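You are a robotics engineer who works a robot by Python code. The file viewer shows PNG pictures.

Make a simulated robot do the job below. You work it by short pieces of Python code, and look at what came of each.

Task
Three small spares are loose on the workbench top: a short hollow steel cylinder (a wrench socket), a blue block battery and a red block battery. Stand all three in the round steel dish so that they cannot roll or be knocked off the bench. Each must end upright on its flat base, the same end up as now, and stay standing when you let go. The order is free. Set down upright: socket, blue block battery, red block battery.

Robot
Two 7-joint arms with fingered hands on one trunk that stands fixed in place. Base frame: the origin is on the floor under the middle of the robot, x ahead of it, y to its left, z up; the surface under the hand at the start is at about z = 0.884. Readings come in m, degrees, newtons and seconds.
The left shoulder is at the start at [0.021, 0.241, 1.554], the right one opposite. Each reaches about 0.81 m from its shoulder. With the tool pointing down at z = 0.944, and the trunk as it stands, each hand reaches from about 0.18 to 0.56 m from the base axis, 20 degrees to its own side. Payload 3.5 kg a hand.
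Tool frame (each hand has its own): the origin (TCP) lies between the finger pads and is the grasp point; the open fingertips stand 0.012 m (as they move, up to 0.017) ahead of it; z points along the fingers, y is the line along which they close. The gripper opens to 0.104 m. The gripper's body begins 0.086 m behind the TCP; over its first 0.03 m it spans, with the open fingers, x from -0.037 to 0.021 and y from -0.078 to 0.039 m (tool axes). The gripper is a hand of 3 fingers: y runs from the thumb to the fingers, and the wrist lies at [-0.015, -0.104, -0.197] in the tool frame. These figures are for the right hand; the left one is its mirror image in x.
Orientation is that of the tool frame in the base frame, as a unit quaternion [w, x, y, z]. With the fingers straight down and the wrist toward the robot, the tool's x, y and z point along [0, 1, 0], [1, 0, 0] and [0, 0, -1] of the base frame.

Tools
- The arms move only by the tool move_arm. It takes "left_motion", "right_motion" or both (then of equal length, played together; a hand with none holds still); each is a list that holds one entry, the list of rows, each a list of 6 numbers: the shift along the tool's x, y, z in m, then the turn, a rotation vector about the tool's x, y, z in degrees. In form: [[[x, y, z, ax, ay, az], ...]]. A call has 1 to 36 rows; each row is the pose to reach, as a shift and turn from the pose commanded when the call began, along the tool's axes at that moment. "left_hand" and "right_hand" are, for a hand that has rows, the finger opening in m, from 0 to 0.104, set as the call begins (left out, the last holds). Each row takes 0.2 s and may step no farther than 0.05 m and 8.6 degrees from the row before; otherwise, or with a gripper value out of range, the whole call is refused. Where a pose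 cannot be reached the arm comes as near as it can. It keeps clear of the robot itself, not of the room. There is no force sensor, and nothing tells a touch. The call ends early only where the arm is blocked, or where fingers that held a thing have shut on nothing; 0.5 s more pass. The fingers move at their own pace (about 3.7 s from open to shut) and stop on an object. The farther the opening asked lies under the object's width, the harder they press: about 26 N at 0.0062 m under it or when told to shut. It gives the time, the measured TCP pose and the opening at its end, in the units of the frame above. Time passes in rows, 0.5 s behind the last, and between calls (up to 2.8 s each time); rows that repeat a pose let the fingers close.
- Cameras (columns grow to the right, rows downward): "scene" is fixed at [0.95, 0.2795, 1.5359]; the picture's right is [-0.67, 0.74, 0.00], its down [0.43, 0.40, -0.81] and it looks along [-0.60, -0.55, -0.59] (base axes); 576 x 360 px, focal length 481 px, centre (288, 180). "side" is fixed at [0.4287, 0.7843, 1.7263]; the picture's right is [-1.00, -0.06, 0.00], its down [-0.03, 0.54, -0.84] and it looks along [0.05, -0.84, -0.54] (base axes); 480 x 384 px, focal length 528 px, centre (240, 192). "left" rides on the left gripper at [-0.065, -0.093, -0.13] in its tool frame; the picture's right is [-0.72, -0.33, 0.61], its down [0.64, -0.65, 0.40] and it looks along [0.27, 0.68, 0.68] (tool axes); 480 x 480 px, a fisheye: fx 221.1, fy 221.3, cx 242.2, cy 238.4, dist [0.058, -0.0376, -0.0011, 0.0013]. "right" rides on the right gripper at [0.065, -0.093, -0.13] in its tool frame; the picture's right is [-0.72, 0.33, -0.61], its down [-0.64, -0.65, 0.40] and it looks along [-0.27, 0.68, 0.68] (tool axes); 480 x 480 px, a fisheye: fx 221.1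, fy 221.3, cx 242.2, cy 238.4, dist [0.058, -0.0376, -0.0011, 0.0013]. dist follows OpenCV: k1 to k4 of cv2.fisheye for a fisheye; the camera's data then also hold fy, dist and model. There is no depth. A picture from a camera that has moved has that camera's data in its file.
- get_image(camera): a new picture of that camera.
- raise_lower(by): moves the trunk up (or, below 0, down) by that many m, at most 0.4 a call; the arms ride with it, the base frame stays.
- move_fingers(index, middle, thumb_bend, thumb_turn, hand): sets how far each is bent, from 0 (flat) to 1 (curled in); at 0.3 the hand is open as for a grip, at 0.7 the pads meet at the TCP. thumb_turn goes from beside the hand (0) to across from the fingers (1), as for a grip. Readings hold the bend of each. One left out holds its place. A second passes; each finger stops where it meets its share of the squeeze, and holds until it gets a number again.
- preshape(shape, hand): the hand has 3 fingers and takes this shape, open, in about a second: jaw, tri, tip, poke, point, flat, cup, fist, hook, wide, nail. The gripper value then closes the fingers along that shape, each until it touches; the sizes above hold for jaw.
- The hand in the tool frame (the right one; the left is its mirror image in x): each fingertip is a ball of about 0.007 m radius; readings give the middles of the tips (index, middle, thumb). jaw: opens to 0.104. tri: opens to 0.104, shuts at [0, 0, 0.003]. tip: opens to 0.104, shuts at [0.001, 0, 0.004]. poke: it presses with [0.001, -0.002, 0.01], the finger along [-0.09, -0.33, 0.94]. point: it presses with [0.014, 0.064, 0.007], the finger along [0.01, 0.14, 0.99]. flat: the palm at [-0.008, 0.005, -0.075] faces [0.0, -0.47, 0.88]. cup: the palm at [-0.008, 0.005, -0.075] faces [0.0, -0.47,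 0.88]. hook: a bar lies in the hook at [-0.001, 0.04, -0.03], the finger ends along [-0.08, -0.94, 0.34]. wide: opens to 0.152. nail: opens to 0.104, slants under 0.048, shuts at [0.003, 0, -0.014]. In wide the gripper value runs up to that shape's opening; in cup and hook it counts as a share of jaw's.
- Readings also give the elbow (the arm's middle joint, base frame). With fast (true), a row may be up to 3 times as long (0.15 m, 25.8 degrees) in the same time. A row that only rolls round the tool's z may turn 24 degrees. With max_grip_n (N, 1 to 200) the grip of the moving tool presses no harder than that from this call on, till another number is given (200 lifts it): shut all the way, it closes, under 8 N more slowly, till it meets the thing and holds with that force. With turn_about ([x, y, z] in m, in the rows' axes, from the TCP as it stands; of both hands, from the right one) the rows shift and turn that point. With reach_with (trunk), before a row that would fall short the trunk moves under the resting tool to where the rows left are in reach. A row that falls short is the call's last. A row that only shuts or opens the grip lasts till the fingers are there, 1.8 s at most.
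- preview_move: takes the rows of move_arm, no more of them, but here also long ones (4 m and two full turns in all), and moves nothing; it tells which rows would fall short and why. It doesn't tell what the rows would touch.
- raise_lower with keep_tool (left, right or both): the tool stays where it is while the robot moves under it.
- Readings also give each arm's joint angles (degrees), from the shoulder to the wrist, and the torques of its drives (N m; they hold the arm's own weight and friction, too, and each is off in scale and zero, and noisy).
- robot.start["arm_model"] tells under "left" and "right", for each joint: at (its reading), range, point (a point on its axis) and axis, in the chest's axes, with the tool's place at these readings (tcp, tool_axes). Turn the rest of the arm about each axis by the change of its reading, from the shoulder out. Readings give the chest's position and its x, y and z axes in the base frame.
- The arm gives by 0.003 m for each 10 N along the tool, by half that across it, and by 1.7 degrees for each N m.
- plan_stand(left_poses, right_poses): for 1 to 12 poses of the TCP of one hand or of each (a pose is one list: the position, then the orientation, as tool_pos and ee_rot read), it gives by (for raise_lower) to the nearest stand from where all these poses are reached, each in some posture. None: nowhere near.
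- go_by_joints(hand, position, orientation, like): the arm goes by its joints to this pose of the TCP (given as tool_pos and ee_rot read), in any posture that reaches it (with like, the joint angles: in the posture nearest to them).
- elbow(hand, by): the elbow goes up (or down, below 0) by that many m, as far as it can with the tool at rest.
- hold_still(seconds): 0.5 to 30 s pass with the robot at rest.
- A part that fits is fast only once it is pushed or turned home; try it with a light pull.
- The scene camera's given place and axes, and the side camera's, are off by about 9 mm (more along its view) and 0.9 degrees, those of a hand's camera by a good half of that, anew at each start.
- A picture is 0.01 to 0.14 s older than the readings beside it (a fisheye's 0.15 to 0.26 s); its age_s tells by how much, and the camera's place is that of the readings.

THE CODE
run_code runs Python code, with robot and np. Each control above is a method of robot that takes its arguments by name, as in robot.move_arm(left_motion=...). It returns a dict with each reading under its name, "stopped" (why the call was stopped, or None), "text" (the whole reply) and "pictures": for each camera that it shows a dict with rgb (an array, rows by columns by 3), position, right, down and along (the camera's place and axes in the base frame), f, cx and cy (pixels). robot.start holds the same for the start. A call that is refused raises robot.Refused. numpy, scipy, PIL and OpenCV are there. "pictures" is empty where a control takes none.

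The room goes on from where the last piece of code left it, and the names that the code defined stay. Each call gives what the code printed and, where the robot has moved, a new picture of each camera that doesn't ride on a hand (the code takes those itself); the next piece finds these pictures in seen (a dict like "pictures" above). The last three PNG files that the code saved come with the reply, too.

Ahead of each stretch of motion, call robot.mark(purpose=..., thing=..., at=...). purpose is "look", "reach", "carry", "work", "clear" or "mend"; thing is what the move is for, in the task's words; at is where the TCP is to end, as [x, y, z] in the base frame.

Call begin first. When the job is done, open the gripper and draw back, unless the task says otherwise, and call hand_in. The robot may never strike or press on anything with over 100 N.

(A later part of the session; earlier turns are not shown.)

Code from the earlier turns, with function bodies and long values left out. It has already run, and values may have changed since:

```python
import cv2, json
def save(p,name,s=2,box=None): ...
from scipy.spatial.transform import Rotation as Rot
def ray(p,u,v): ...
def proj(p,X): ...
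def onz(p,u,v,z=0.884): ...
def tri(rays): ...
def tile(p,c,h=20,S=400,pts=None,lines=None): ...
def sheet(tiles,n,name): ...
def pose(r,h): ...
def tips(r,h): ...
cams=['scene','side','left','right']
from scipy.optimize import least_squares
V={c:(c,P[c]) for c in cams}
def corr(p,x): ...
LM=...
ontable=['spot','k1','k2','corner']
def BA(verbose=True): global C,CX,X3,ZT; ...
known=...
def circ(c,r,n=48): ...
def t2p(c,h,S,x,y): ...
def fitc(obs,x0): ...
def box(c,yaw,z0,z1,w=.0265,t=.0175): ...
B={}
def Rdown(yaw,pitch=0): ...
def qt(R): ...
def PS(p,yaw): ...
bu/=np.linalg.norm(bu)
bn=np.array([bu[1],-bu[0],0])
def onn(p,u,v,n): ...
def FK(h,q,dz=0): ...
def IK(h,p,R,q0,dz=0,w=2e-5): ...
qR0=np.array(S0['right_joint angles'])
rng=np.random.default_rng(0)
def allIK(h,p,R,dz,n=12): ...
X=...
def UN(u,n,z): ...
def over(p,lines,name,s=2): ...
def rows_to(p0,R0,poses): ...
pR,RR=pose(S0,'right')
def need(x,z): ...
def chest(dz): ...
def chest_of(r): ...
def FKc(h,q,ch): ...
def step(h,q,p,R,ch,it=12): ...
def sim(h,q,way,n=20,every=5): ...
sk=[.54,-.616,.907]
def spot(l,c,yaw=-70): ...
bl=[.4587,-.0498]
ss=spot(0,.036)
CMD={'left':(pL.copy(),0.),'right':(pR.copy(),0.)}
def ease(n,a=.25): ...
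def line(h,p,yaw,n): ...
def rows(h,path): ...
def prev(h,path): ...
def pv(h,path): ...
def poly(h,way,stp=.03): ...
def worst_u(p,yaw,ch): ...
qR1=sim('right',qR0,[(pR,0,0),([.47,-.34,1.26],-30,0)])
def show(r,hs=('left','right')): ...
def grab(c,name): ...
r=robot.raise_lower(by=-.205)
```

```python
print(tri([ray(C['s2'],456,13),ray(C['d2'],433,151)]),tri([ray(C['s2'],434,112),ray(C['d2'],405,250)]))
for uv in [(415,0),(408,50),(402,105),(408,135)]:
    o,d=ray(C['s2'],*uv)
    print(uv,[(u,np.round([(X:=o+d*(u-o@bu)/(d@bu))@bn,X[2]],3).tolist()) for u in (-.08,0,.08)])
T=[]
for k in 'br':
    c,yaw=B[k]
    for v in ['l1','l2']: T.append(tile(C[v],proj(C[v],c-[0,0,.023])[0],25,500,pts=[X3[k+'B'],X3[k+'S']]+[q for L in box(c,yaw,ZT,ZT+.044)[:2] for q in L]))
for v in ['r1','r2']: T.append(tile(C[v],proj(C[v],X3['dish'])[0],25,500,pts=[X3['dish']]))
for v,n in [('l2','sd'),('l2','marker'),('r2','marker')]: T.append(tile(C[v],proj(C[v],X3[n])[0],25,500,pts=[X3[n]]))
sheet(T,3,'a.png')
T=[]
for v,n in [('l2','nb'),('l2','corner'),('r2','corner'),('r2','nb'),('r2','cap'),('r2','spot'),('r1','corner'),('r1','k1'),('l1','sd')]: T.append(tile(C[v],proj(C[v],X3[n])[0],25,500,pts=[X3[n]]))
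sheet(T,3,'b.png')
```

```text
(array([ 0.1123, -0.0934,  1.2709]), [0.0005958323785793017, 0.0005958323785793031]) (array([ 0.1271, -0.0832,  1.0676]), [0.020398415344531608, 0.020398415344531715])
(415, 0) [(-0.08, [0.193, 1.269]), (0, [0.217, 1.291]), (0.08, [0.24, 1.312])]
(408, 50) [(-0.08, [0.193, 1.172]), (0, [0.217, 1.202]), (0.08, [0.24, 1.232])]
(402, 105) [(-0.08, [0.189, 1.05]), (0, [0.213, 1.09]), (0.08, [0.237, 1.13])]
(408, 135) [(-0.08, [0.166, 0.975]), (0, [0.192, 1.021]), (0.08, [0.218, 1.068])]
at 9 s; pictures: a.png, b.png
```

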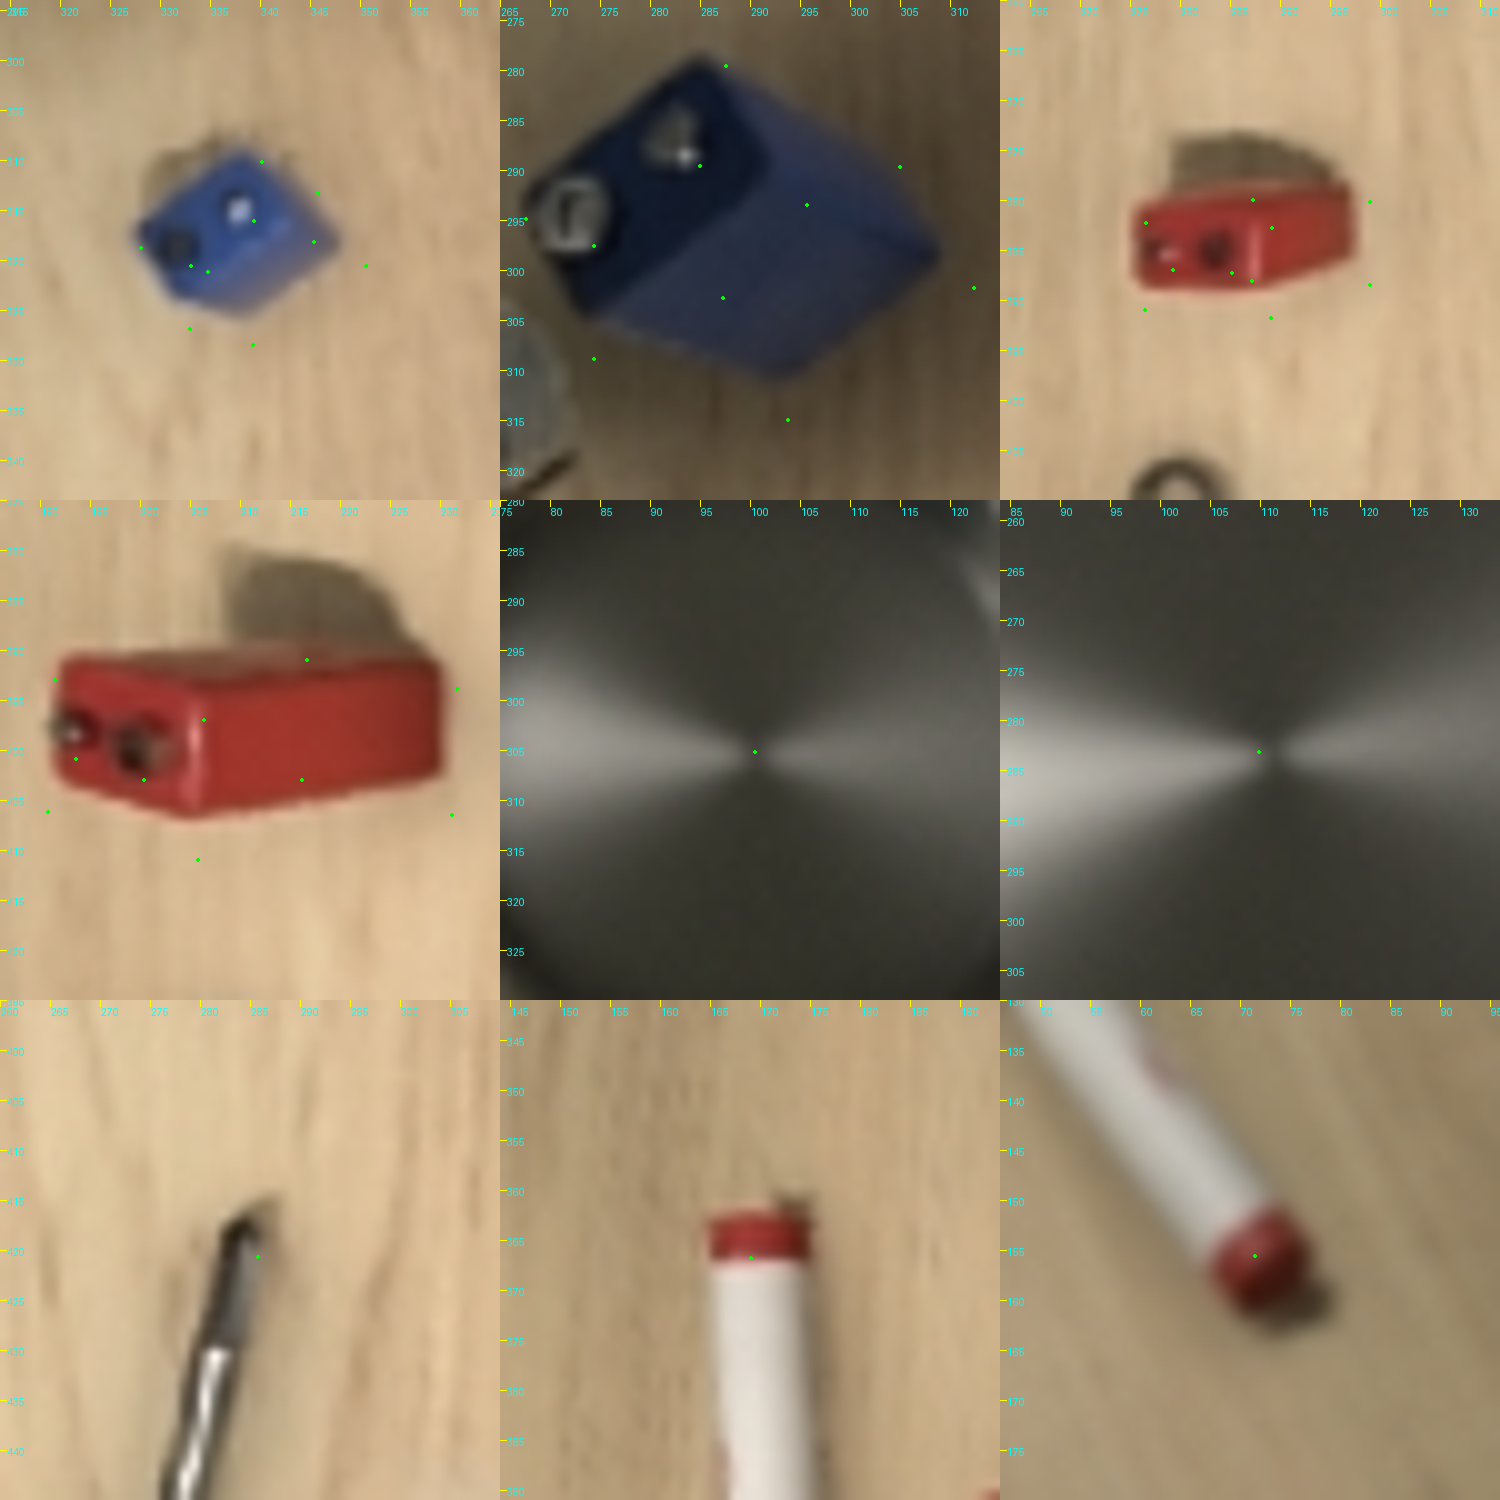

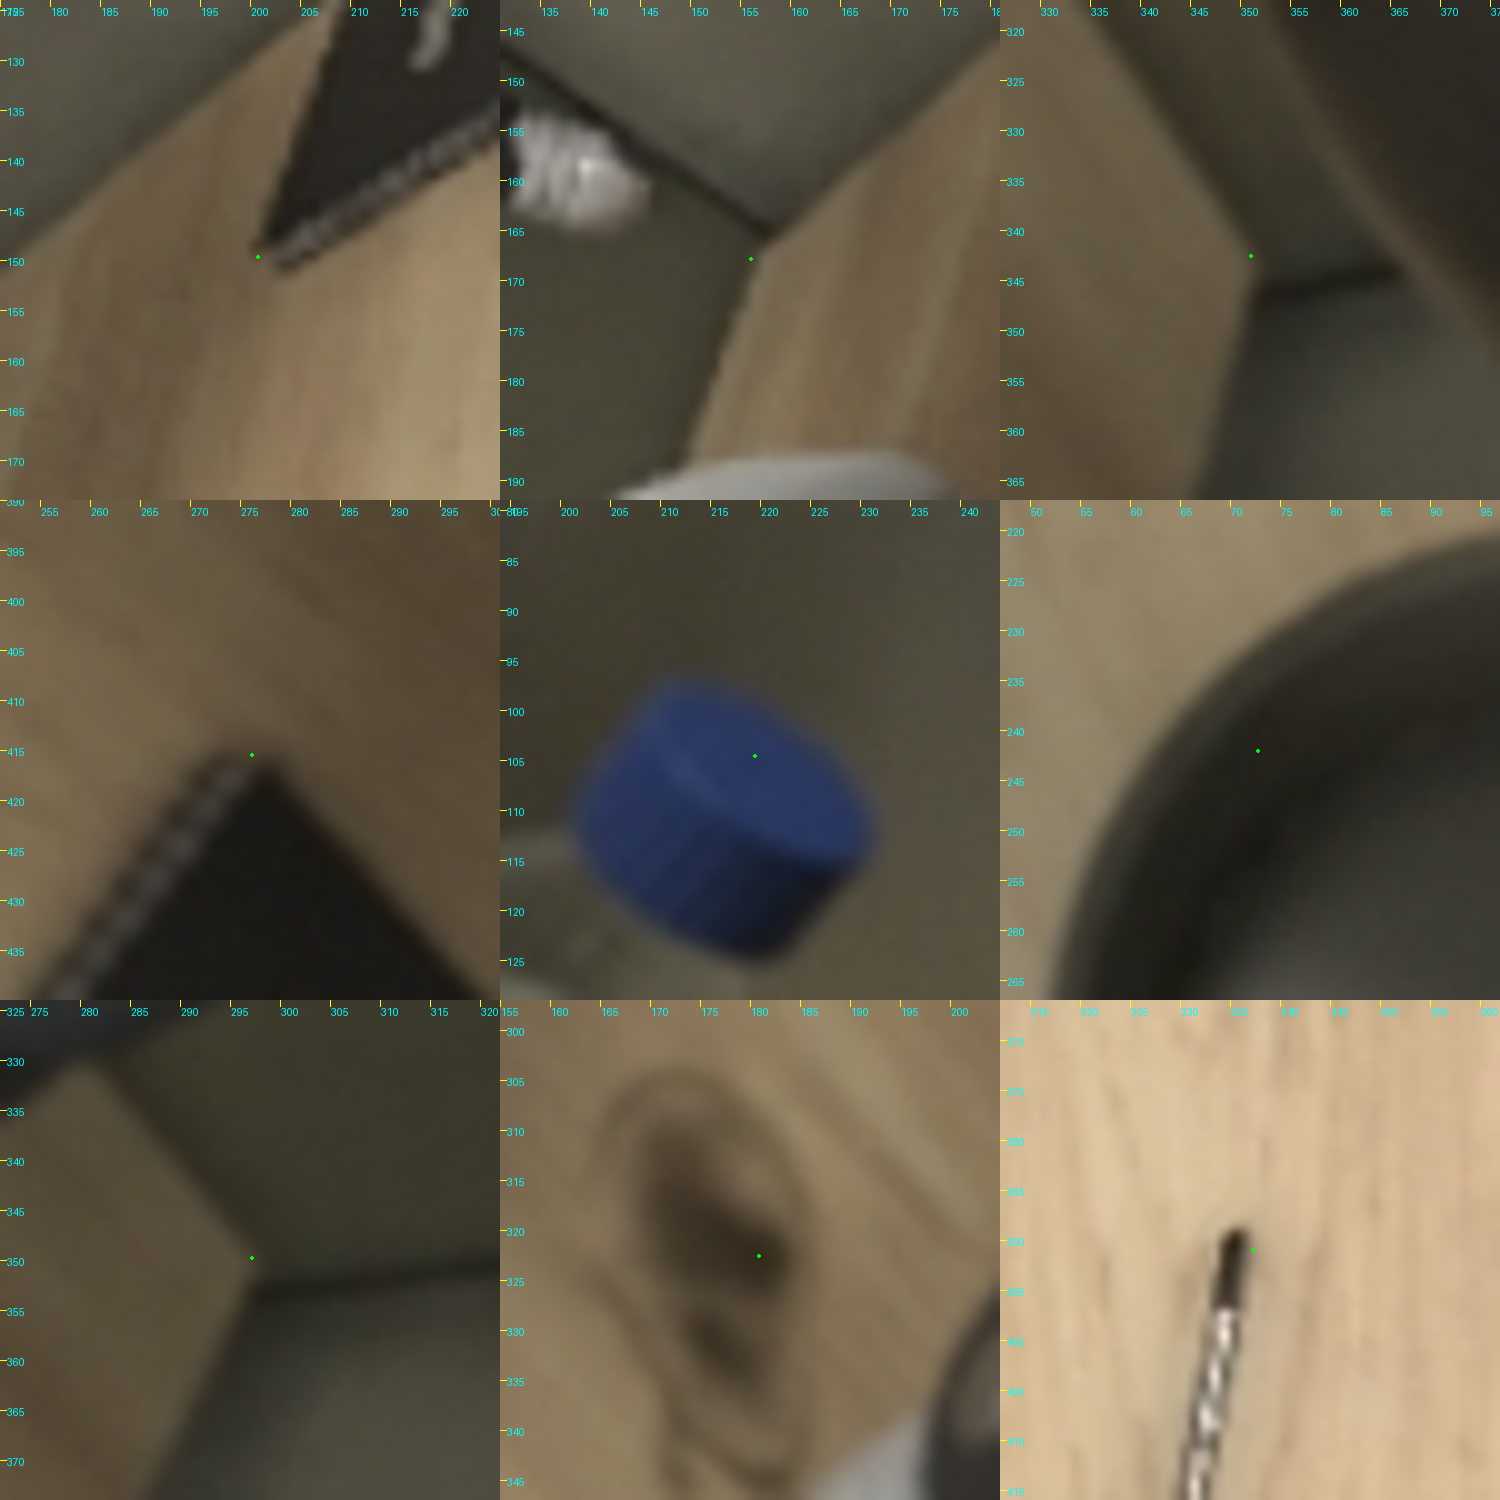

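```python
LM['bB'].update(l1=(331.8,318.6),l2=(272.2,294.4));LM['bS'].update(l1=(337.8,314.8),l2=(282.3,286.5))
LM['rB'].update(l1=(283.6,385.2),l2=(199.8,399.9));LM['rS'].update(l1=(278.2,385),l2=(193.3,398))
LM['dish'].update(r1=(100.3,305.6),r2=(111.5,283.4))
LM['sd'].update(l2=(284.2,416.4),l1=(335.6,388.6));LM['marker'].update(l2=(170,364.6),r2=(72.2,155.3))
LM['nb'].update(l2=(200.8,148.5),r2=(276.8,416));LM['corner'].update(l2=(157,167.3),r2=(352,343.3),r1=(298,351));LM['cap'].update(r2=(220.3,106));LM['k1'].update(r1=(180.8,322.8))
BA()
robot.mark(purpose='reach',thing='blue block battery',at=[*bl,.985])
r=robot.raise_lower(by=-.275,keep_tool='both');show(r);R3=r
grab('left','l3');grab('right','r3');grab('scene','s3');grab('side','d3')
save(C['l3'],'a.png')
```

```text
cost 30.130835566102085 ZT 0.8864550346265766 0.0012636149887124731
scene [0.0003 0.0043 0.0293] [ 0.9853 -0.3028  0.2089]
side [-0.0022 -0.     -0.009 ] [-0.0752  0.8376 -0.0735]
left [ 0.002   0.0005 -0.0083] [ 0.0045 -0.1648  0.0151]
right [0.0014 0.003  0.0037] [ 0.1317  0.0603 -0.2974]
dish [ 0.4942 -0.267   0.8966] [0.0007 0.0009 0.0015] {'scene': [0.0, 0.4], 'side': [0.4, -0.3], 'left': [-0.1, -0.3], 'right': [-0.0, 0.0], 'r1': [0.7, -0.2], 'r2': [-0.5, 0.2]}
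spot [ 0.5409 -0.207   0.8864] [0.0012 0.0015 0.0013] {'scene': [0.0, -0.1], 'side': [-0.1, 0.1]}
marker [ 0.6731 -0.1578  0.8947] [0.001  0.0009 0.0014] {'scene': [0.7, 0.5], 'side': [-0.2, -0.1], 'left': [0.1, -0.3], 'right': [0.6, 0.1], 'l2': [-0.6, -0.1], 'r2': [-0.2, 0.3]}
sd [0.5665 0.0264 0.8903] [0.0007 0.0007 0.0014] {'scene': [-0.6, -0.2], 'side': [-0.2, 0.0], 'left': [0.4, 0.1], 'right': [-0.6, -0.2], 'l2': [-0.1, 0.2], 'l1': [0.5, 0.1]}
k1 [ 0.4777 -0.4553  0.8865] [0.0011 0.0012 0.0013] {'scene': [0.1, 0.1], 'left': [-0.2, 0.4], 'right': [0.3, 0.0], 'r1': [0.3, -0.0]}
k2 [ 0.4573 -0.444   0.8865] [0.0011 0.0013 0.0013] {'scene': [-0.1, 0.4], 'left': [0.2, 0.5], 'right': [0.4, 0.0]}
cap [ 0.7744 -0.3517  1.0249] [0.0012 0.0013 0.0013] {'scene': [0.2, -0.2], 'side': [-0.4, 0.5], 'left': [0.0, -0.0], 'right': [0.2, 1.0], 'r2': [-0.0, -0.5]}
corner [ 0.3827 -0.8718  0.8864] [0.0017 0.0029 0.0013] {'scene': [0.1, -0.4], 'side': [0.3, -0.3], 'right': [-0.0, 0.3], 'l2': [-0.5, -0.2], 'r2': [-0.5, -0.1], 'r1': [-0.5, -0.7]}
nb [ 0.2865 -0.5304  0.8968] [0.0012 0.0017 0.0017] {'scene': [-0.0, -0.2], 'side': [0.2, 0.1], 'right': [-0.2, 0.1], 'l2': [-0.2, 0.4], 'r2': [0.1, -0.0]}
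bB [ 0.4632 -0.0539  0.9326] [0.0005 0.0006 0.0013] {'scene': [-0.4, -0.1], 'side': [0.4, -0.2], 'left': [-0.2, 0.1], 'l1': [-0.1, 0.0], 'l2': [0.2, 0.2]}
bS [ 0.4508 -0.049   0.9328] [0.0005 0.0006 0.0013] {'scene': [0.1, -0.1], 'side': [0.3, -0.1], 'left': [-0.1, -0.7], 'l1': [0.0, -0.5], 'l2': [0.3, 0.4]}
rB [ 0.6153 -0.0466  0.9321] [0.0008 0.0008 0.0013] {'scene': [-0.2, 0.1], 'side': [-0.1, -0.1], 'left': [-0.1, -0.0], 'l1': [0.6, 0.1], 'l2': [-0.2, -0.1]}
rS [ 0.6237 -0.0557  0.9316] [0.0008 0.0008 0.0013] {'scene': [-0.0, 0.0], 'side': [-0.3, 0.1], 'left': [-0.1, 0.1], 'l1': [0.3, -0.0], 'l2': [-0.2, -0.2]}
sock [ 0.5383 -0.6159  0.9134] [0.002  0.0051 0.0035] {'scene': [-0.0, -0.1], 'side': [-0.0, 0.1]}
clip [ 0.2237 -0.3066  0.8883] [0.0022 0.003  0.0028] {'scene': [-0.0, -0.1], 'side': [-0.0, 0.1]}
[[0.5, 0.3], [1.0, -0.1], [-0.7, 0.2], [-0.5, -0.7], [-0.3, 0.7], [-0.6, 0.2], [-0.3, -0.3], [0.3, -0.2], [0.0, 1.1], [-0.9, 0.4], [-0.2, 0.4], [-2.5, -3.1], [0.1, -2.5], [-0.3, 0.4], [2.3, -1.4]]
t 13.6 stopped None
left [ 0.4577 -0.0515  0.9863] yaw -111.6 z [ 0.0008 -0.0063 -1.    ] w 0.0494 q [85.3, -2.0, -37.8, 87.3, 84.2, -107.7, -31.3] elb [0.4037, 0.2117, 0.9916] u 0.436 
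   tq [11.7, -0.39, 3.34, 2.66, 0.38, 0.45, 0.04] tips [[-0.0058, 0.0319, 0.0046], [0.0109, 0.0318, 0.0037], [0.0003, -0.0323, 0.0032]] [0.51, 0.51, 0.51, 1.0]
right [ 0.4693 -0.3396  1.0549] yaw -29.9 z [-0.002   0.0035 -1.    ] w 0.1036 q [1.6, 119.5, 40.4, 123.7, 91.2, -85.3, 79.2] elb [0.1734, -0.4942, 1.2249] u -0.224 
   tq [5.72, 7.51, 4.4, -2.3, -0.7, 0.25, 0.11] tips [[0.006, 0.058, 0.003], [-0.0109, 0.0595, 0.0036], [0.0007, -0.0581, 0.0024]] [0.3, 0.3, 0.3, 0.97]
chest [0.0931, 0.0001, 1.0734] [[0.9663, 0.0, -0.2574], [0.0, 1.0, 0.0], [0.2574, 0.0, 0.9663]]
at 14 s; pictures: scene, side, a.png
```

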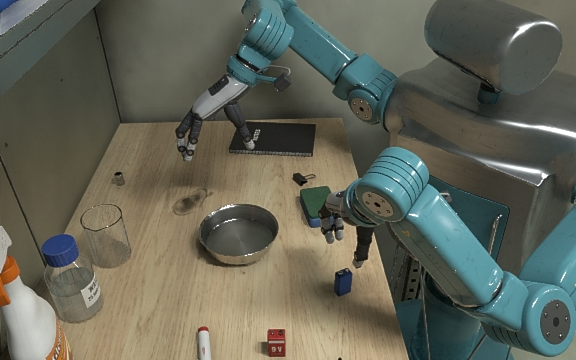

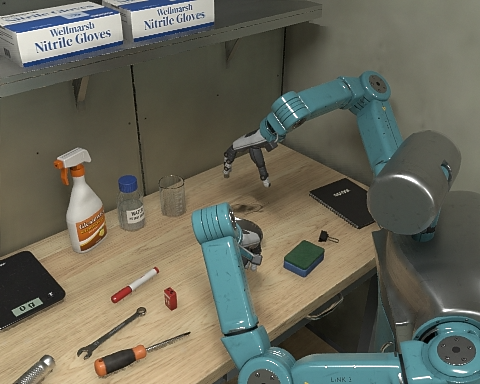

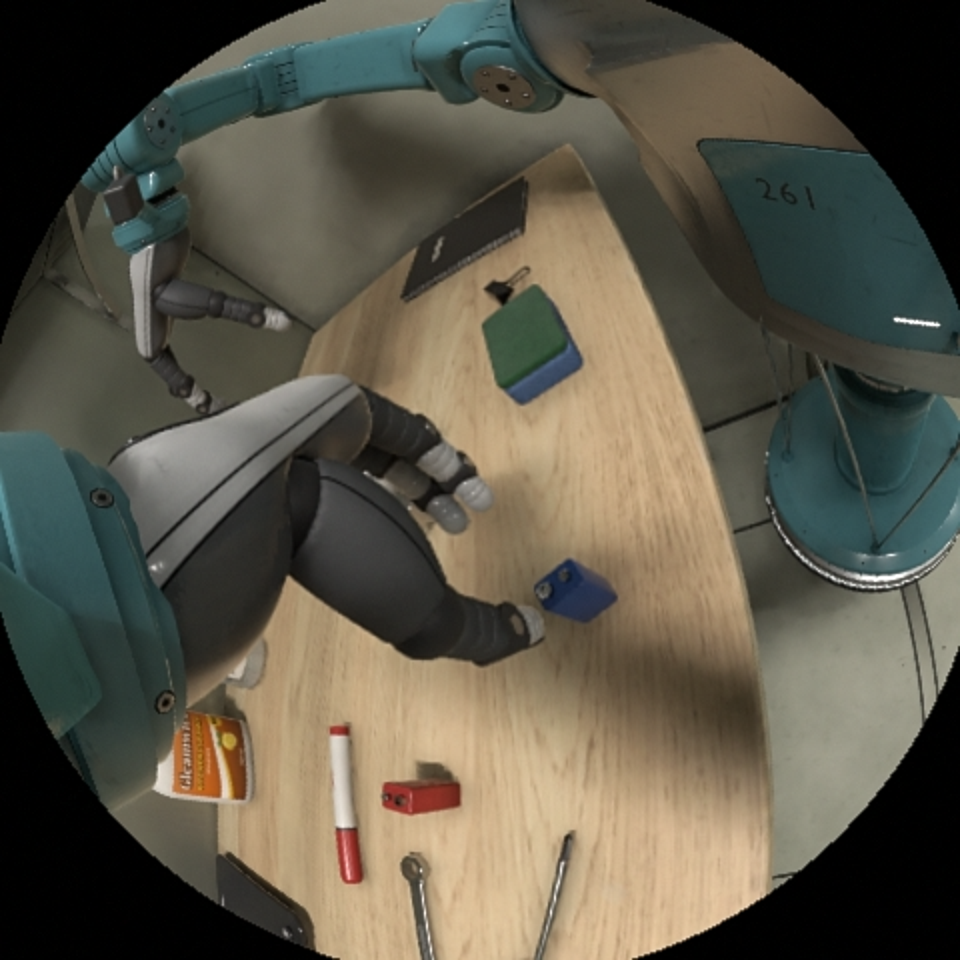

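```python
def corr(p,x):
    A=np.c_[p['right'],p['down'],p['along']];A=Rot.from_matrix(A).as_matrix()
    B_=A@Rot.from_rotvec(x[3:6]).as_matrix();q=dict(p)
    q['position']=np.array(p['position'])+A@x[:3];q['right'],q['down'],q['along']=B_.T
    if len(x)>6:
        q['f']=p['f']*(1+x[6])
        if 'fy' in p: q['fy']=p['fy']*(1+x[6])
    return q
def BA(verbose=True,fs=.01):
    global CX,C,X3,ZT
    names=list(LM)
    X0=[tri([ray(C[v],*uv) for v,uv in LM[n].items()])[0] for n in names]
    x0=np.r_[np.zeros(28),0.884,np.ravel(X0)]
    used={v for n in names for v in LM[n]}|{k[0] for k in known}
    def res(x):
        cx={c:x[7*i:7*i+7] for i,c in enumerate(cams)};r=[]
        Q={v:corr(V[v][1],cx[V[v][0]]) for v in used}
        for c in cams:
            s=np.r_[.006,.006,.012,[np.radians(.6)]*3,fs] if c in('scene','side') else np.r_[.003,.003,.006,[np.radians(.35)]*3,fs]
            r+=list(cx[c]/s)
        for v,X,uv,s in known: r+=list((proj(Q[v],X)[0]-uv)/s)
        r.append((x[28]-0.884)/0.002)
        for i,n in enumerate(names):
            X=x[29+3*i:32+3*i]
            for v,uv in LM[n].items(): r+=list((proj(Q[v],X)[0]-uv)/0.6)
            if n in ontable: r.append((X[2]-x[28])/0.0003)
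        return np.array(r)
    s=least_squares(res,x0,x_scale=0.01,loss='soft_l1',f_scale=2);x=s.x
    sd=np.sqrt(np.diag(np.linalg.inv(s.jac.T@s.jac)))
    CX={c:x[7*i:7*i+7] for i,c in enumerate(cams)};C={v:corr(p,CX[c]) for v,(c,p) in V.items()};ZT=x[28]
    X3={n:x[29+3*i:32+3*i] for i,n in enumerate(names)}
    print('cost',s.cost,'ZT',ZT,sd[28],'step',X3['dish'][2]-ZT)
    if verbose:
        for c in cams: print(c,CX[c][:3],np.degrees(CX[c][3:6]),CX[c][6])
        for i,n in enumerate(names):
            if n in('dish','bB','bS','rB','rS','sock'): print(n,X3[n],sd[29+3*i:32+3*i],{v:np.round(proj(C[v],X3[n])[0]-uv,1).tolist() for v,uv in LM[n].items()})
BA()
def getcmd(h,r):
    ft=np.array(r[h+'_fingertips']);_,R=pose(r,h);acc=[]
    for k in range(6):
        d=rng.uniform(-.002,.002,3)
        t=robot.preview_move(**{h+'_motion':[[[*map(float,d),0,0,0]]]})['text']
        acc.append((np.array(json.loads(t.split('(base frame): ')[1].split('\n')[0]))-R.apply(ft+d)).mean(0))
    return np.mean(acc,0)
for h in('left','right'):
    c=getcmd(h,r);print(h,c,r[h+'_tool_pos']);CMD[h]=(c,CMD[h][1])
CH=chest_of(r);chest=lambda d:CH
bl=((X3['bB']+X3['bS'])/2)[:2];rd=((X3['rB']+X3['rS'])/2)[:2];DC=X3['dish'][:2]
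for k in 'br': d=X3[k+'B']-X3[k+'S'];print(k,np.degrees(np.arctan2(d[1],d[0])))
sb=spot(-.022,-.018);sr=spot(.022,-.018);ss=spot(0,.036);print(sb,sr,ss)
way=[([*bl,.92],-111),([*bl,.98],-111),([*sb,.98],-70),([*sb,.93],-70),([*sb,.98],-70),([*rd,.98],42),([*rd,.92],42),([*rd,.98],42),([*sr,.98],-70),([*sr,.93],-70)]
pv('left',way)
sim('left',r['left_joint angles'],[(*CMD['left'],0)]+[(p,y,0) for p,y in way],every=20)
pv('right',[([.539,-.616,.96],-35),([.539,-.616,.906],-35),([.539,-.616,.96],-35),([*ss,.97],20),([*ss,.918],20)])
```

```text
cost 26.791777823718846 ZT 0.8865251476510425 0.0012887826526564573 step 0.01001184104294639
scene [0.0007 0.0044 0.0253] [ 0.9815 -0.3352  0.1979] 0.00459133585938859
side [-0.0012 -0.0006 -0.0039] [-0.1051  0.7909 -0.0843] -0.005125309180539342
left [ 0.0021  0.0005 -0.0078] [-0.0172 -0.188  -0.0097] -0.0010930630262129695
right [0.0017 0.0028 0.001 ] [ 0.1133  0.0072 -0.2949] 0.006147206800168283
dish [ 0.4943 -0.2668  0.8965] [0.0008 0.0009 0.0015] {'scene': [0.1, 0.4], 'side': [0.4, -0.4], 'left': [-0.1, -0.2], 'right': [-0.1, 0.0], 'r1': [0.6, -0.1], 'r2': [-0.3, 0.1]}
bB [ 0.4632 -0.0539  0.9324] [0.0005 0.0006 0.0014] {'scene': [-0.4, -0.1], 'side': [0.4, -0.2], 'left': [-0.2, 0.1], 'l1': [-0.1, -0.0], 'l2': [0.2, 0.2]}
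bS [ 0.4508 -0.049   0.9326] [0.0005 0.0006 0.0014] {'scene': [0.1, -0.1], 'side': [0.3, -0.2], 'left': [-0.1, -0.7], 'l1': [0.0, -0.6], 'l2': [0.3, 0.4]}
rB [ 0.6154 -0.0465  0.9318] [0.0009 0.0008 0.0013] {'scene': [-0.2, 0.0], 'side': [-0.0, -0.1], 'left': [-0.1, -0.1], 'l1': [0.6, 0.0], 'l2': [-0.1, -0.1]}
rS [ 0.6238 -0.0555  0.9314] [0.0009 0.0008 0.0013] {'scene': [-0.0, -0.0], 'side': [-0.3, 0.1], 'left': [-0.1, 0.1], 'l1': [0.3, -0.0], 'l2': [-0.2, -0.2]}
sock [ 0.5387 -0.6149  0.9138] [0.002  0.0051 0.0035] {'scene': [-0.0, -0.1], 'side': [-0.0, 0.1]}
left [ 0.4589 -0.0505  0.9851] [0.4577, -0.0515, 0.9863]
right [ 0.4695 -0.34    1.055 ] [0.4693, -0.3396, 1.0549]
b -21.605917479141553
r 132.74943204863584
[ 0.4675 -0.2574] [ 0.5088 -0.2424] [ 0.5066 -0.3007]
every row is in reach
[ 0.457 -0.051  0.92 ] -111 0.0 [  77.    1.  -42.   91.   80. -103.  -35.] err 0.0 elb [0.389 0.226 0.945] u 0.435 wr n 0.33
[ 0.457 -0.051  0.98 ] -111 0.0 [  84.   -2.  -38.   88.   84. -107.  -31.] err 0.0 elb [0.402 0.213 0.984] u 0.436 wr n 0.33
[ 0.467 -0.257  0.98 ] -70 0.0 [107. -22. -68.  61.  74. -73.  12.] err 0.0 elb [0.382 0.103 1.088] u 0.344 wr n 0.42
[ 0.467 -0.257  0.93 ] -70 0.0 [101. -20. -72.  65.  70. -69.  14.] err 0.0 elb [0.386 0.111 1.059] u 0.352 wr n 0.42
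[ 0.467 -0.257  0.98 ] -70 0.0 [107. -22. -68.  61.  74. -73.  12.] err 0.0 elb [0.382 0.103 1.088] u 0.344 wr n 0.42
[ 0.62  -0.051  0.98 ] 42 0.0 [ 114.  -18.  -78.   45.   52. -110.   95.] err 0.0 elb [0.387 0.122 1.117] u 0.361 wr n 0.45
[ 0.62  -0.051  0.92 ] 42 0.0 [ 107.  -16.  -81.   51.   50. -107.  100.] err 0.0 elb [0.395 0.132 1.082] u 0.373 wr n 0.45
[ 0.62  -0.051  0.98 ] 42 0.0 [ 114.  -18.  -78.   45.   52. -110.   95.] err 0.0 elb [0.387 0.122 1.117] u 0.361 wr n 0.45
[ 0.509 -0.242  0.98 ] -70 0.0 [108. -21. -67.  53.  76. -72.   3.] err 0.0 elb [0.383 0.106 1.092] u 0.347 wr n 0.44
[ 0.509 -0.242  0.93 ] -70 0.0 [102. -20. -71.  57.  73. -68.   5.] err 0.0 elb [0.388 0.114 1.062] u 0.356 wr n 0.44
every row is in reach
at 14 s; pictures: scene, side
```

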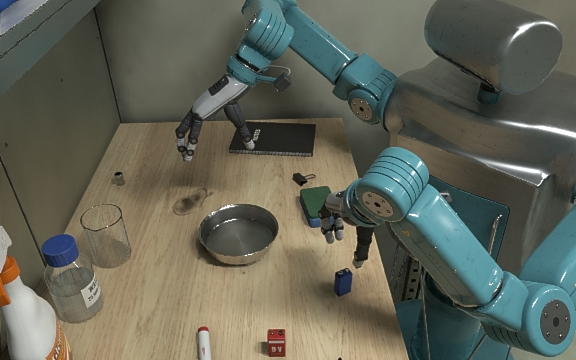

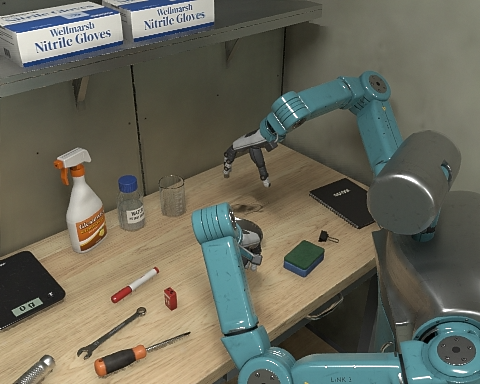

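```python
CR={}
def getcmd(h,r):
    ft=np.array(r[h+'_fingertips']);A=[];Bq=[]
    for d in np.r_[np.eye(3),-np.eye(3)]*1.0+rng.uniform(-.01,.01,(6,3)):
        t=robot.preview_move(**{h+'_motion':[[[*map(float,d),0,0,0]]]})['text']
        A+=list(ft+d);Bq+=json.loads(t.split('(base frame): ')[1].split('\n')[0])
    A=np.array(A);Bq=np.array(Bq);R,_=Rot.align_vectors(Bq-Bq.mean(0),A-A.mean(0))
    return Bq.mean(0)-R.apply(A.mean(0)),R
for h in('left','right'):
    c,R=getcmd(h,r);CMD[h]=(c,CMD[h][1]);CR[h]=R;print(h,c,np.degrees((Rdown(CMD[h][1]).inv()*R).as_rotvec()))
def rows(h,path): return [rows_to(CMD[h][0],CR[h],[(p,Rdown(y)) for p,y in path])]
def go(h,path,hand=None,**kw):
    global r
    a={h+'_motion':rows(h,path)}
    if hand is not None: a[h+'_hand']=hand
    r=robot.move_arm(**a,**kw);CMD[h]=(np.array(path[-1][0],float),path[-1][1]);CR[h]=Rdown(path[-1][1]);show(r,(h,))
    if r['stopped']: raise RuntimeError(r['text'])
    return r
sim('right',r['right_joint angles'],[(*CMD['right'],0),([.54,-.613,.955],-38,0),([.54,-.613,.906],-38,0),([*ss,.96],10,0)])
robot.mark(purpose='reach',thing='socket',at=[.540,-.613,.955])
go('right',line('right',[.540,-.613,.955],-38,13),hand=.042)
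grab('right','r4');grab('scene','s4');grab('side','d4')
save(C['r4'],'a.png')
c=X3['sock'];L=[circ(c,.0085),circ([*c[:2],ZT],.0085)]
sheet([tile(C[v],proj(C[v],c+[0,0,.01])[0],hh,600,lines=L,pts=tips(r,'right')) for v,hh in [('r4',45),('s4',30),('d4',25)]],3,'b.png')
```

```text
left [ 0.4588 -0.0507  0.9851] [0.0064 0.0092 0.004 ]
right [ 0.4695 -0.34    1.0549] [ 0.0173  0.0067 -0.0028]
[ 0.487 -0.408  1.03 ] -32 0.0 [  2. 110.  34. 119.  82. -85.  70.] err 0.0 elb [ 0.162 -0.519  1.177] u -0.25 wr n 0.53
[ 0.505 -0.476  1.005] -34 0.0 [  1. 103.  30. 111.  76. -82.  60.] err 0.0 elb [ 0.156 -0.531  1.142] u -0.263 wr n 0.59
[ 0.522 -0.545  0.98 ] -36 0.0 [ -2. 101.  28.  99.  73. -75.  51.] err 0.0 elb [ 0.156 -0.534  1.127] u -0.264 wr n 0.65
[ 0.54  -0.613  0.955] -38 0.0 [-10. 104.  27.  83.  78. -64.  43.] err 0.0 elb [ 0.171 -0.531  1.133] u -0.252 wr n 0.71
[ 0.54  -0.613  0.943] -38 0.0 [-11. 103.  27.  84.  77. -63.  44.] err 0.0 elb [ 0.17  -0.532  1.128] u -0.253 wr n 0.71
[ 0.54  -0.613  0.93 ] -38 0.0 [-12. 102.  26.  85.  76. -61.  45.] err 0.0 elb [ 0.17  -0.533  1.124] u -0.254 wr n 0.71
[ 0.54  -0.613  0.918] -38 0.0 [-13. 102.  25.  85.  75. -60.  46.] err 0.0 elb [ 0.17  -0.533  1.121] u -0.254 wr n 0.71
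[ 0.54  -0.613  0.906] -38 0.0 [-14. 101.  25.  85.  74. -58.  47.] err 0.0 elb [ 0.17  -0.534  1.118] u -0.254 wr n 0.71
[ 0.532 -0.535  0.92 ] -26 0.0 [ -7.  96.  26. 100.  72. -64.  44.] err 0.0 elb [ 0.154 -0.539  1.102] u -0.269 wr n 0.66
[ 0.523 -0.457  0.933] -14 0.0 [ -6.  97.  28. 112.  74. -65.  44.] err 0.0 elb [ 0.155 -0.538  1.108] u -0.268 wr n 0.61
[ 0.515 -0.379  0.946] -2 0.0 [ -7. 104.  30. 120.  80. -61.  44.] err 0.0 elb [ 0.168 -0.53   1.138] u -0.253 wr n 0.57
[ 0.507 -0.301  0.96 ] 10 0.0 [-11. 113.  35. 125.  86. -55.  44.] err 0.0 elb [ 0.192 -0.512  1.177] u -0.224 wr n 0.52
t 16.7 stopped None
right [ 0.5395 -0.6133  0.9552] yaw -38.0 z [ 0.0035 -0.0027 -1.    ] w 0.0411 q [-8.9, 104.1, 25.1, 83.2, 78.5, -63.1, 42.8] elb [0.1699, -0.5302, 1.1339] u -0.252 
   tq [6.72, 12.22, 5.89, -1.07, -0.27, 0.56, 0.12] tips [[0.0065, 0.0278, 0.0027], [-0.0112, 0.0286, 0.0045], [0.0004, -0.029, 0.0028]] [0.54, 0.54, 0.54, 1.0]
chest [0.0932, 0.0001, 1.0733] [[0.9663, 0.0, -0.2576], [0.0, 1.0, 0.0], [0.2576, 0.0, 0.9663]]
at 17 s; pictures: scene, side, a.png, b.png
```

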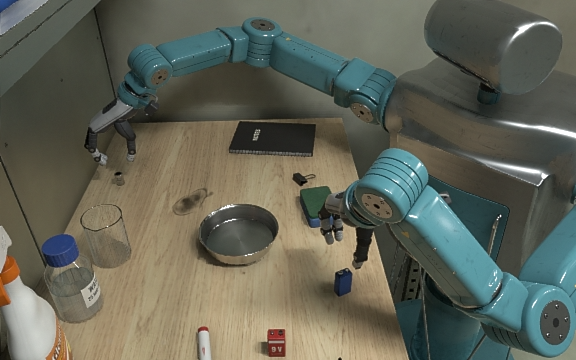

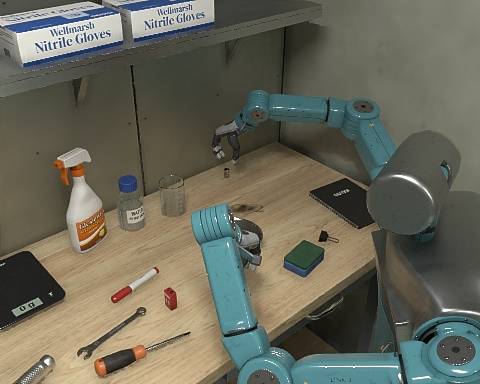

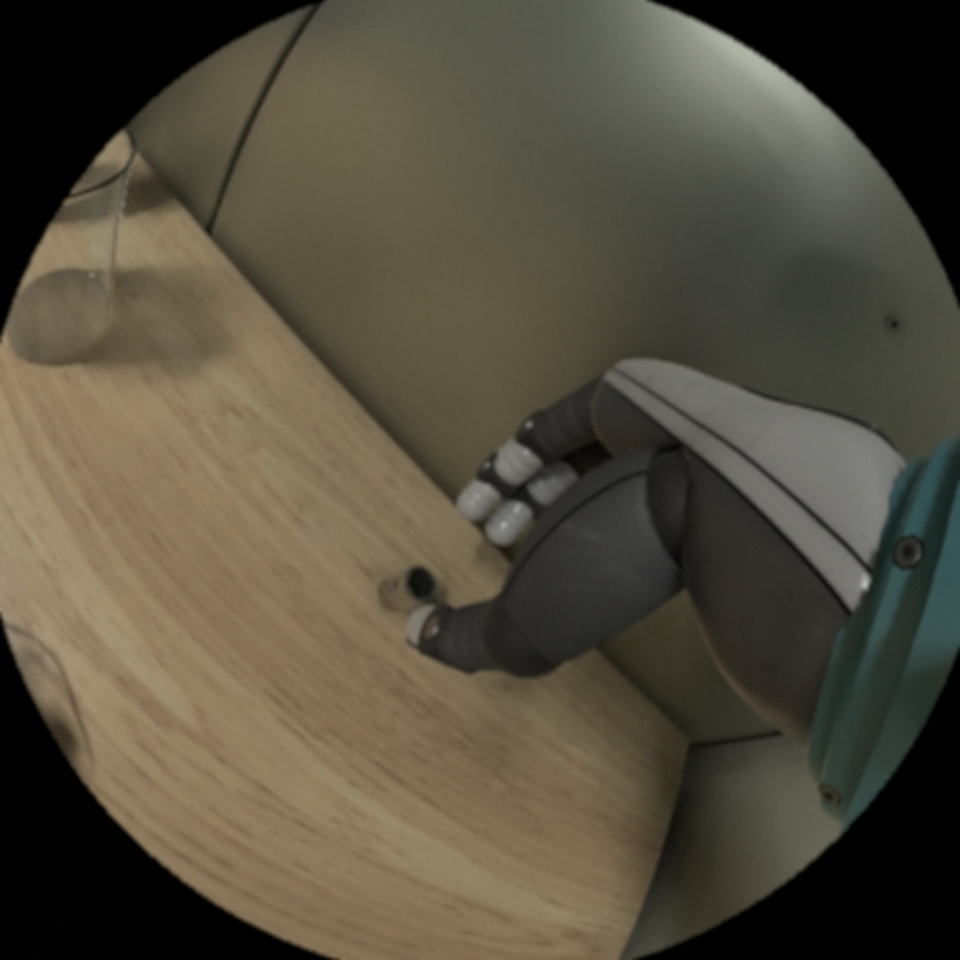

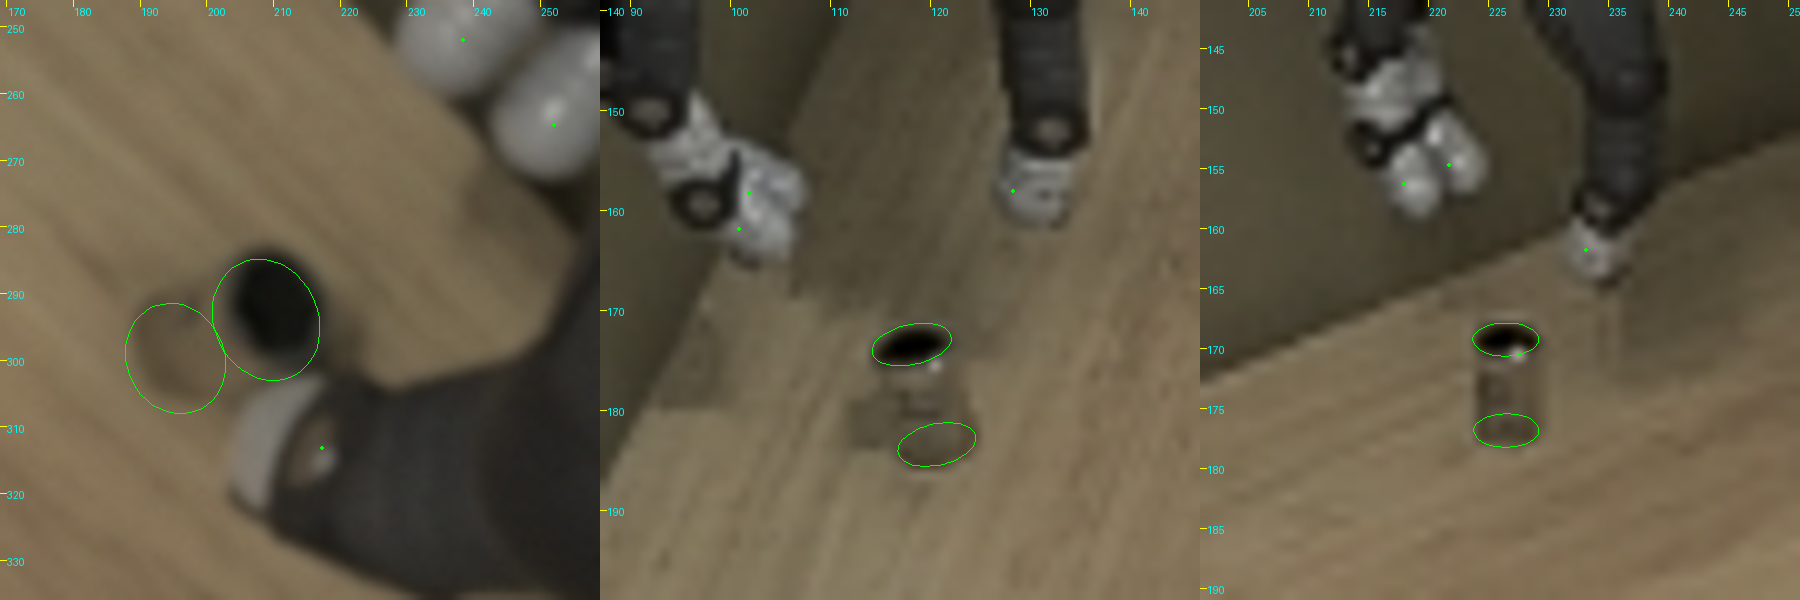

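```python
t4=tips(r,'right');R4=r
known+=[('s4',t4[0],(103,162),1),('s4',t4[1],(104.3,158.2),1),('s4',t4[2],(130.5,158.3),1),('d4',t4[0],(218.8,156.6),1),('d4',t4[1],(222.6,154.8),1),('d4',t4[2],(234,162),1),('r4',t4[0],(236.7,252),1),('r4',t4[1],(251.3,264.3),1)]
LM['sock']['r4']=(210.3,291.6);LM['corner']['r4']=(345,370.3)
LM['sockb']=dict(scene=(120.6,183.5),side=(226.6,176.8),r4=(196.6,297.4));ontable.append('sockb')
BA();print(X3['sockb'])
print([np.round(proj(C[v],X)[0]-uv,1).tolist() for v,X,uv,s in known[-8:]])
c=X3['sock'];L=[circ(c,.0085),circ([*c[:2],ZT],.0085)]
p_,R_=pose(r,'right');print('in tool',R_.inv().apply(c-p_))
sheet([tile(C[v],proj(C[v],c+[0,0,.01])[0],hh,600,lines=L,pts=tips(r,'right')) for v,hh in [('r4',55),('s4',30),('d4',25)]],3,'b.png')
tile(C['r4'],(204,295),20,800).save('a.png')
```

```text
cost 32.16720855638797 ZT 0.8861565847692919 0.0010742634649577546 step 0.009697481565965393
scene [0.0031 0.004  0.0263] [ 0.9466 -0.5241  0.2156] 0.0005939527369132349
side [ 0.0011  0.0006 -0.0043] [-0.0426  0.657  -0.1239] -0.006660862227251802
left [ 0.0023  0.0005 -0.0081] [-0.0507 -0.2372 -0.0949] -0.0015978441548310089
right [0.0024 0.0033 0.0007] [ 0.2158  0.0222 -0.3665] 0.006952658258225559
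dish [ 0.4947 -0.2676  0.8959] [0.0007 0.0008 0.0014] {'scene': [0.2, 0.4], 'side': [0.6, -0.3], 'left': [0.1, -0.3], 'right': [-0.1, 0.3], 'r1': [0.4, -0.3], 'r2': [-0.3, -0.2]}
bB [ 0.4633 -0.0539  0.932 ] [0.0005 0.0006 0.0013] {'scene': [-0.4, -0.2], 'side': [0.4, -0.2], 'left': [-0.1, 0.1], 'l1': [-0.2, 0.0], 'l2': [0.3, 0.2]}
bS [ 0.4508 -0.049   0.9322] [0.0005 0.0006 0.0013] {'scene': [0.1, -0.2], 'side': [0.4, -0.1], 'left': [-0.0, -0.7], 'l1': [-0.1, -0.5], 'l2': [0.4, 0.4]}
rB [ 0.6158 -0.0461  0.9315] [0.0009 0.0007 0.0013] {'scene': [-0.2, 0.0], 'side': [-0.0, -0.1], 'left': [-0.1, -0.0], 'l1': [0.5, 0.1], 'l2': [-0.1, -0.1]}
rS [ 0.6242 -0.0552  0.931 ] [0.0009 0.0008 0.0013] {'scene': [-0.0, -0.0], 'side': [-0.2, 0.1], 'left': [-0.1, 0.1], 'l1': [0.2, 0.0], 'l2': [-0.1, -0.2]}
sock [ 0.5407 -0.6176  0.9135] [0.0007 0.0016 0.002 ] {'scene': [-0.2, -0.1], 'side': [-0.1, -0.1], 'r4': [-0.1, 0.1]}
[ 0.5409 -0.6176  0.8862]
[[-0.8, -0.0], [-1.1, 0.2], [-1.1, -0.1], [-0.3, 0.0], [-0.3, 0.2], [-0.4, 0.0], [1.0, -0.1], [-0.0, 0.4]]
in tool [-0.0026  0.0034  0.0417]
at 17 s; pictures: b.png, a.png
```

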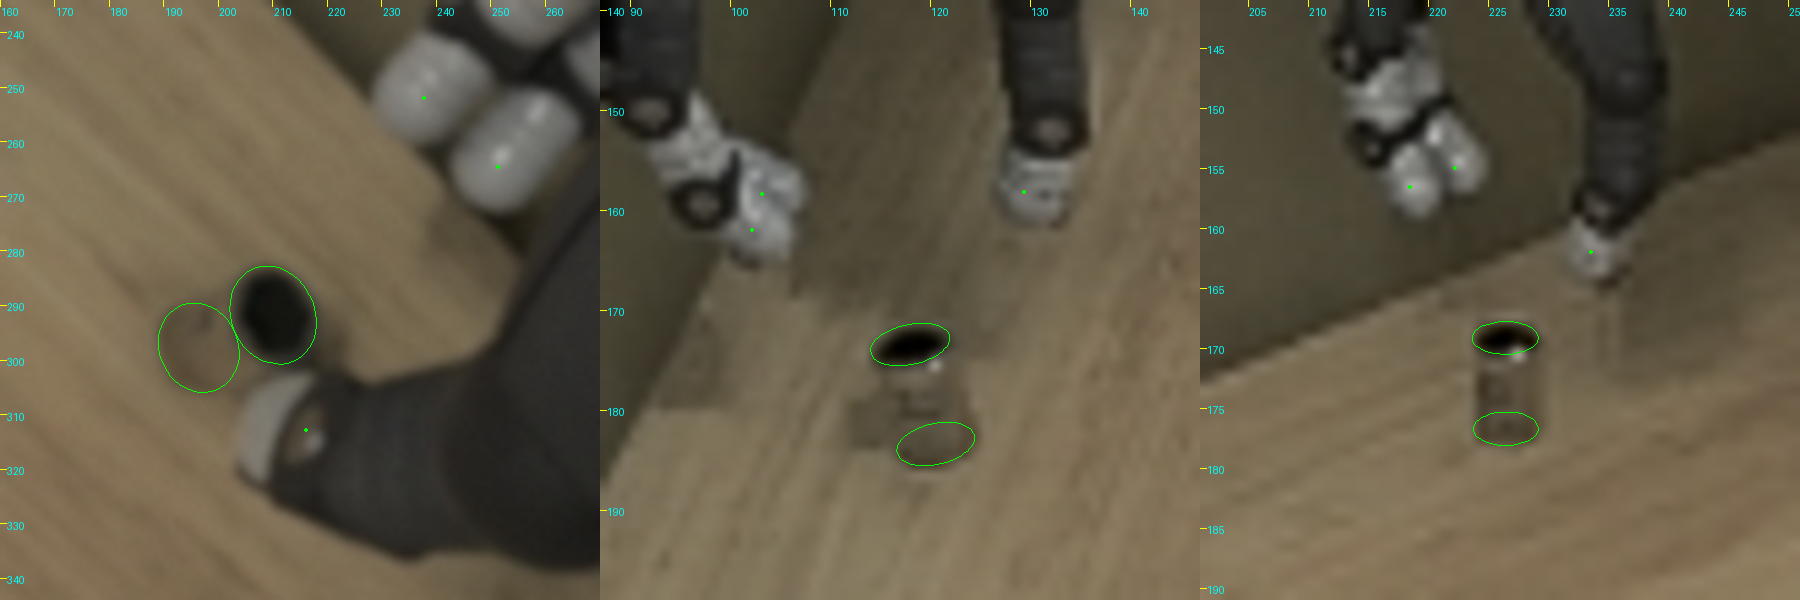

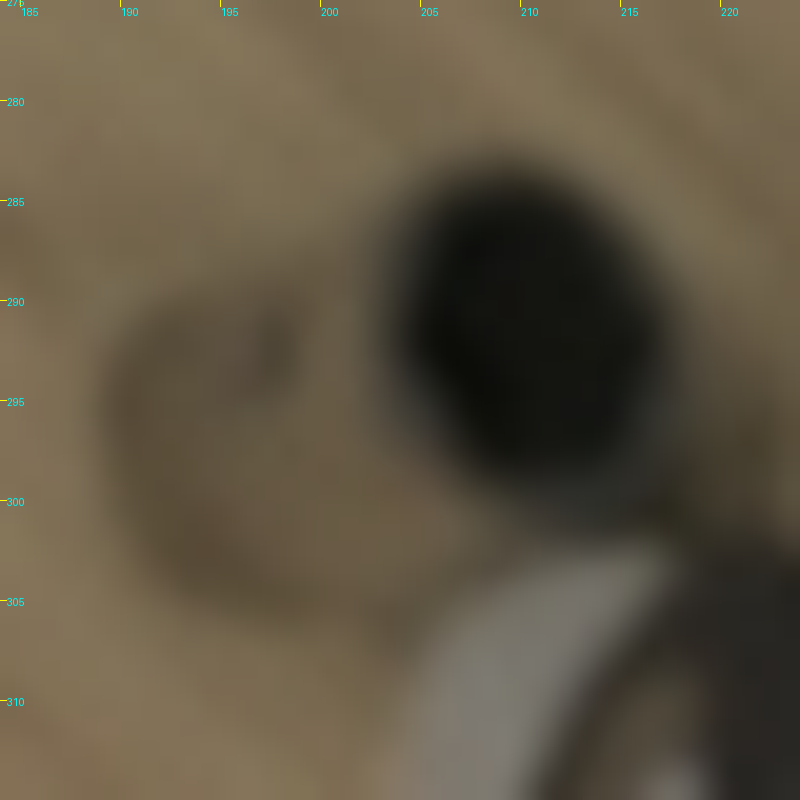

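```python
SK=np.array([.5409,-.6178,0.905])
g=SK-Rdown(-38).apply([-.002,.001,0])+[.0003,.0002,0]
robot.mark(purpose='reach',thing='socket',at=g.tolist())
go('right',line('right',g,-38,6))
grab('right','r5');R5=r
p_,R_=pose(r,'right');print('in tool',R_.inv().apply(SK-p_))
go('right',[CMD['right']],hand=0.0,max_grip_n=8);R6=r
grab('right','r6');grab('scene','s6');grab('side','d6')
sheet([tile(C[v],proj(C[v],c-[0,0,.01])[0],hh,600,lines=L) for v,hh in [('r5',55),('r6',55),('s6',25),('d6',20)]],2,'b.png')
```

```text
t 18.3 stopped None
right [ 0.5412 -0.6148  0.905 ] yaw -38.0 z [ 0.0035 -0.0027 -1.    ] w 0.0411 q [-13.8, 102.5, 22.8, 84.7, 75.3, -56.5, 46.8] elb [0.1709, -0.531, 1.1229] u -0.252 
   tq [6.93, 11.5, 5.99, -1.27, -0.35, 0.53, -0.01] tips [[0.0065, 0.0278, 0.0027], [-0.0112, 0.0286, 0.0045], [0.0004, -0.029, 0.0028]] [0.54, 0.54, 0.54, 1.0]
chest [0.0932, 0.0001, 1.0733] [[0.9663, 0.0, -0.2576], [0.0, 1.0, 0.0], [0.2576, 0.0, 0.9663]]
in tool [-0.0025  0.0016  0.    ]
t 20.4 stopped None
right [ 0.5412 -0.6149  0.9051] yaw -38.0 z [ 0.0035 -0.0027 -1.    ] w 0.0 q [-13.8, 102.5, 22.8, 84.7, 75.3, -56.5, 46.8] elb [0.1709, -0.531, 1.1229] u -0.252 
   tq [7.48, 11.0, 6.02, -1.2, -0.34, 0.37, 0.07] tips [[0.0055, 0.0052, 0.0049], [-0.0108, 0.0037, 0.0045], [0.0002, -0.0067, 0.0029]] [0.68, 0.71, 0.7, 1.0]
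chest [0.0932, 0.0001, 1.0733] [[0.9663, 0.0, -0.2576], [0.0, 1.0, 0.0], [0.2576, 0.0, 0.9663]]
at 20 s; pictures: scene, side, b.png
```

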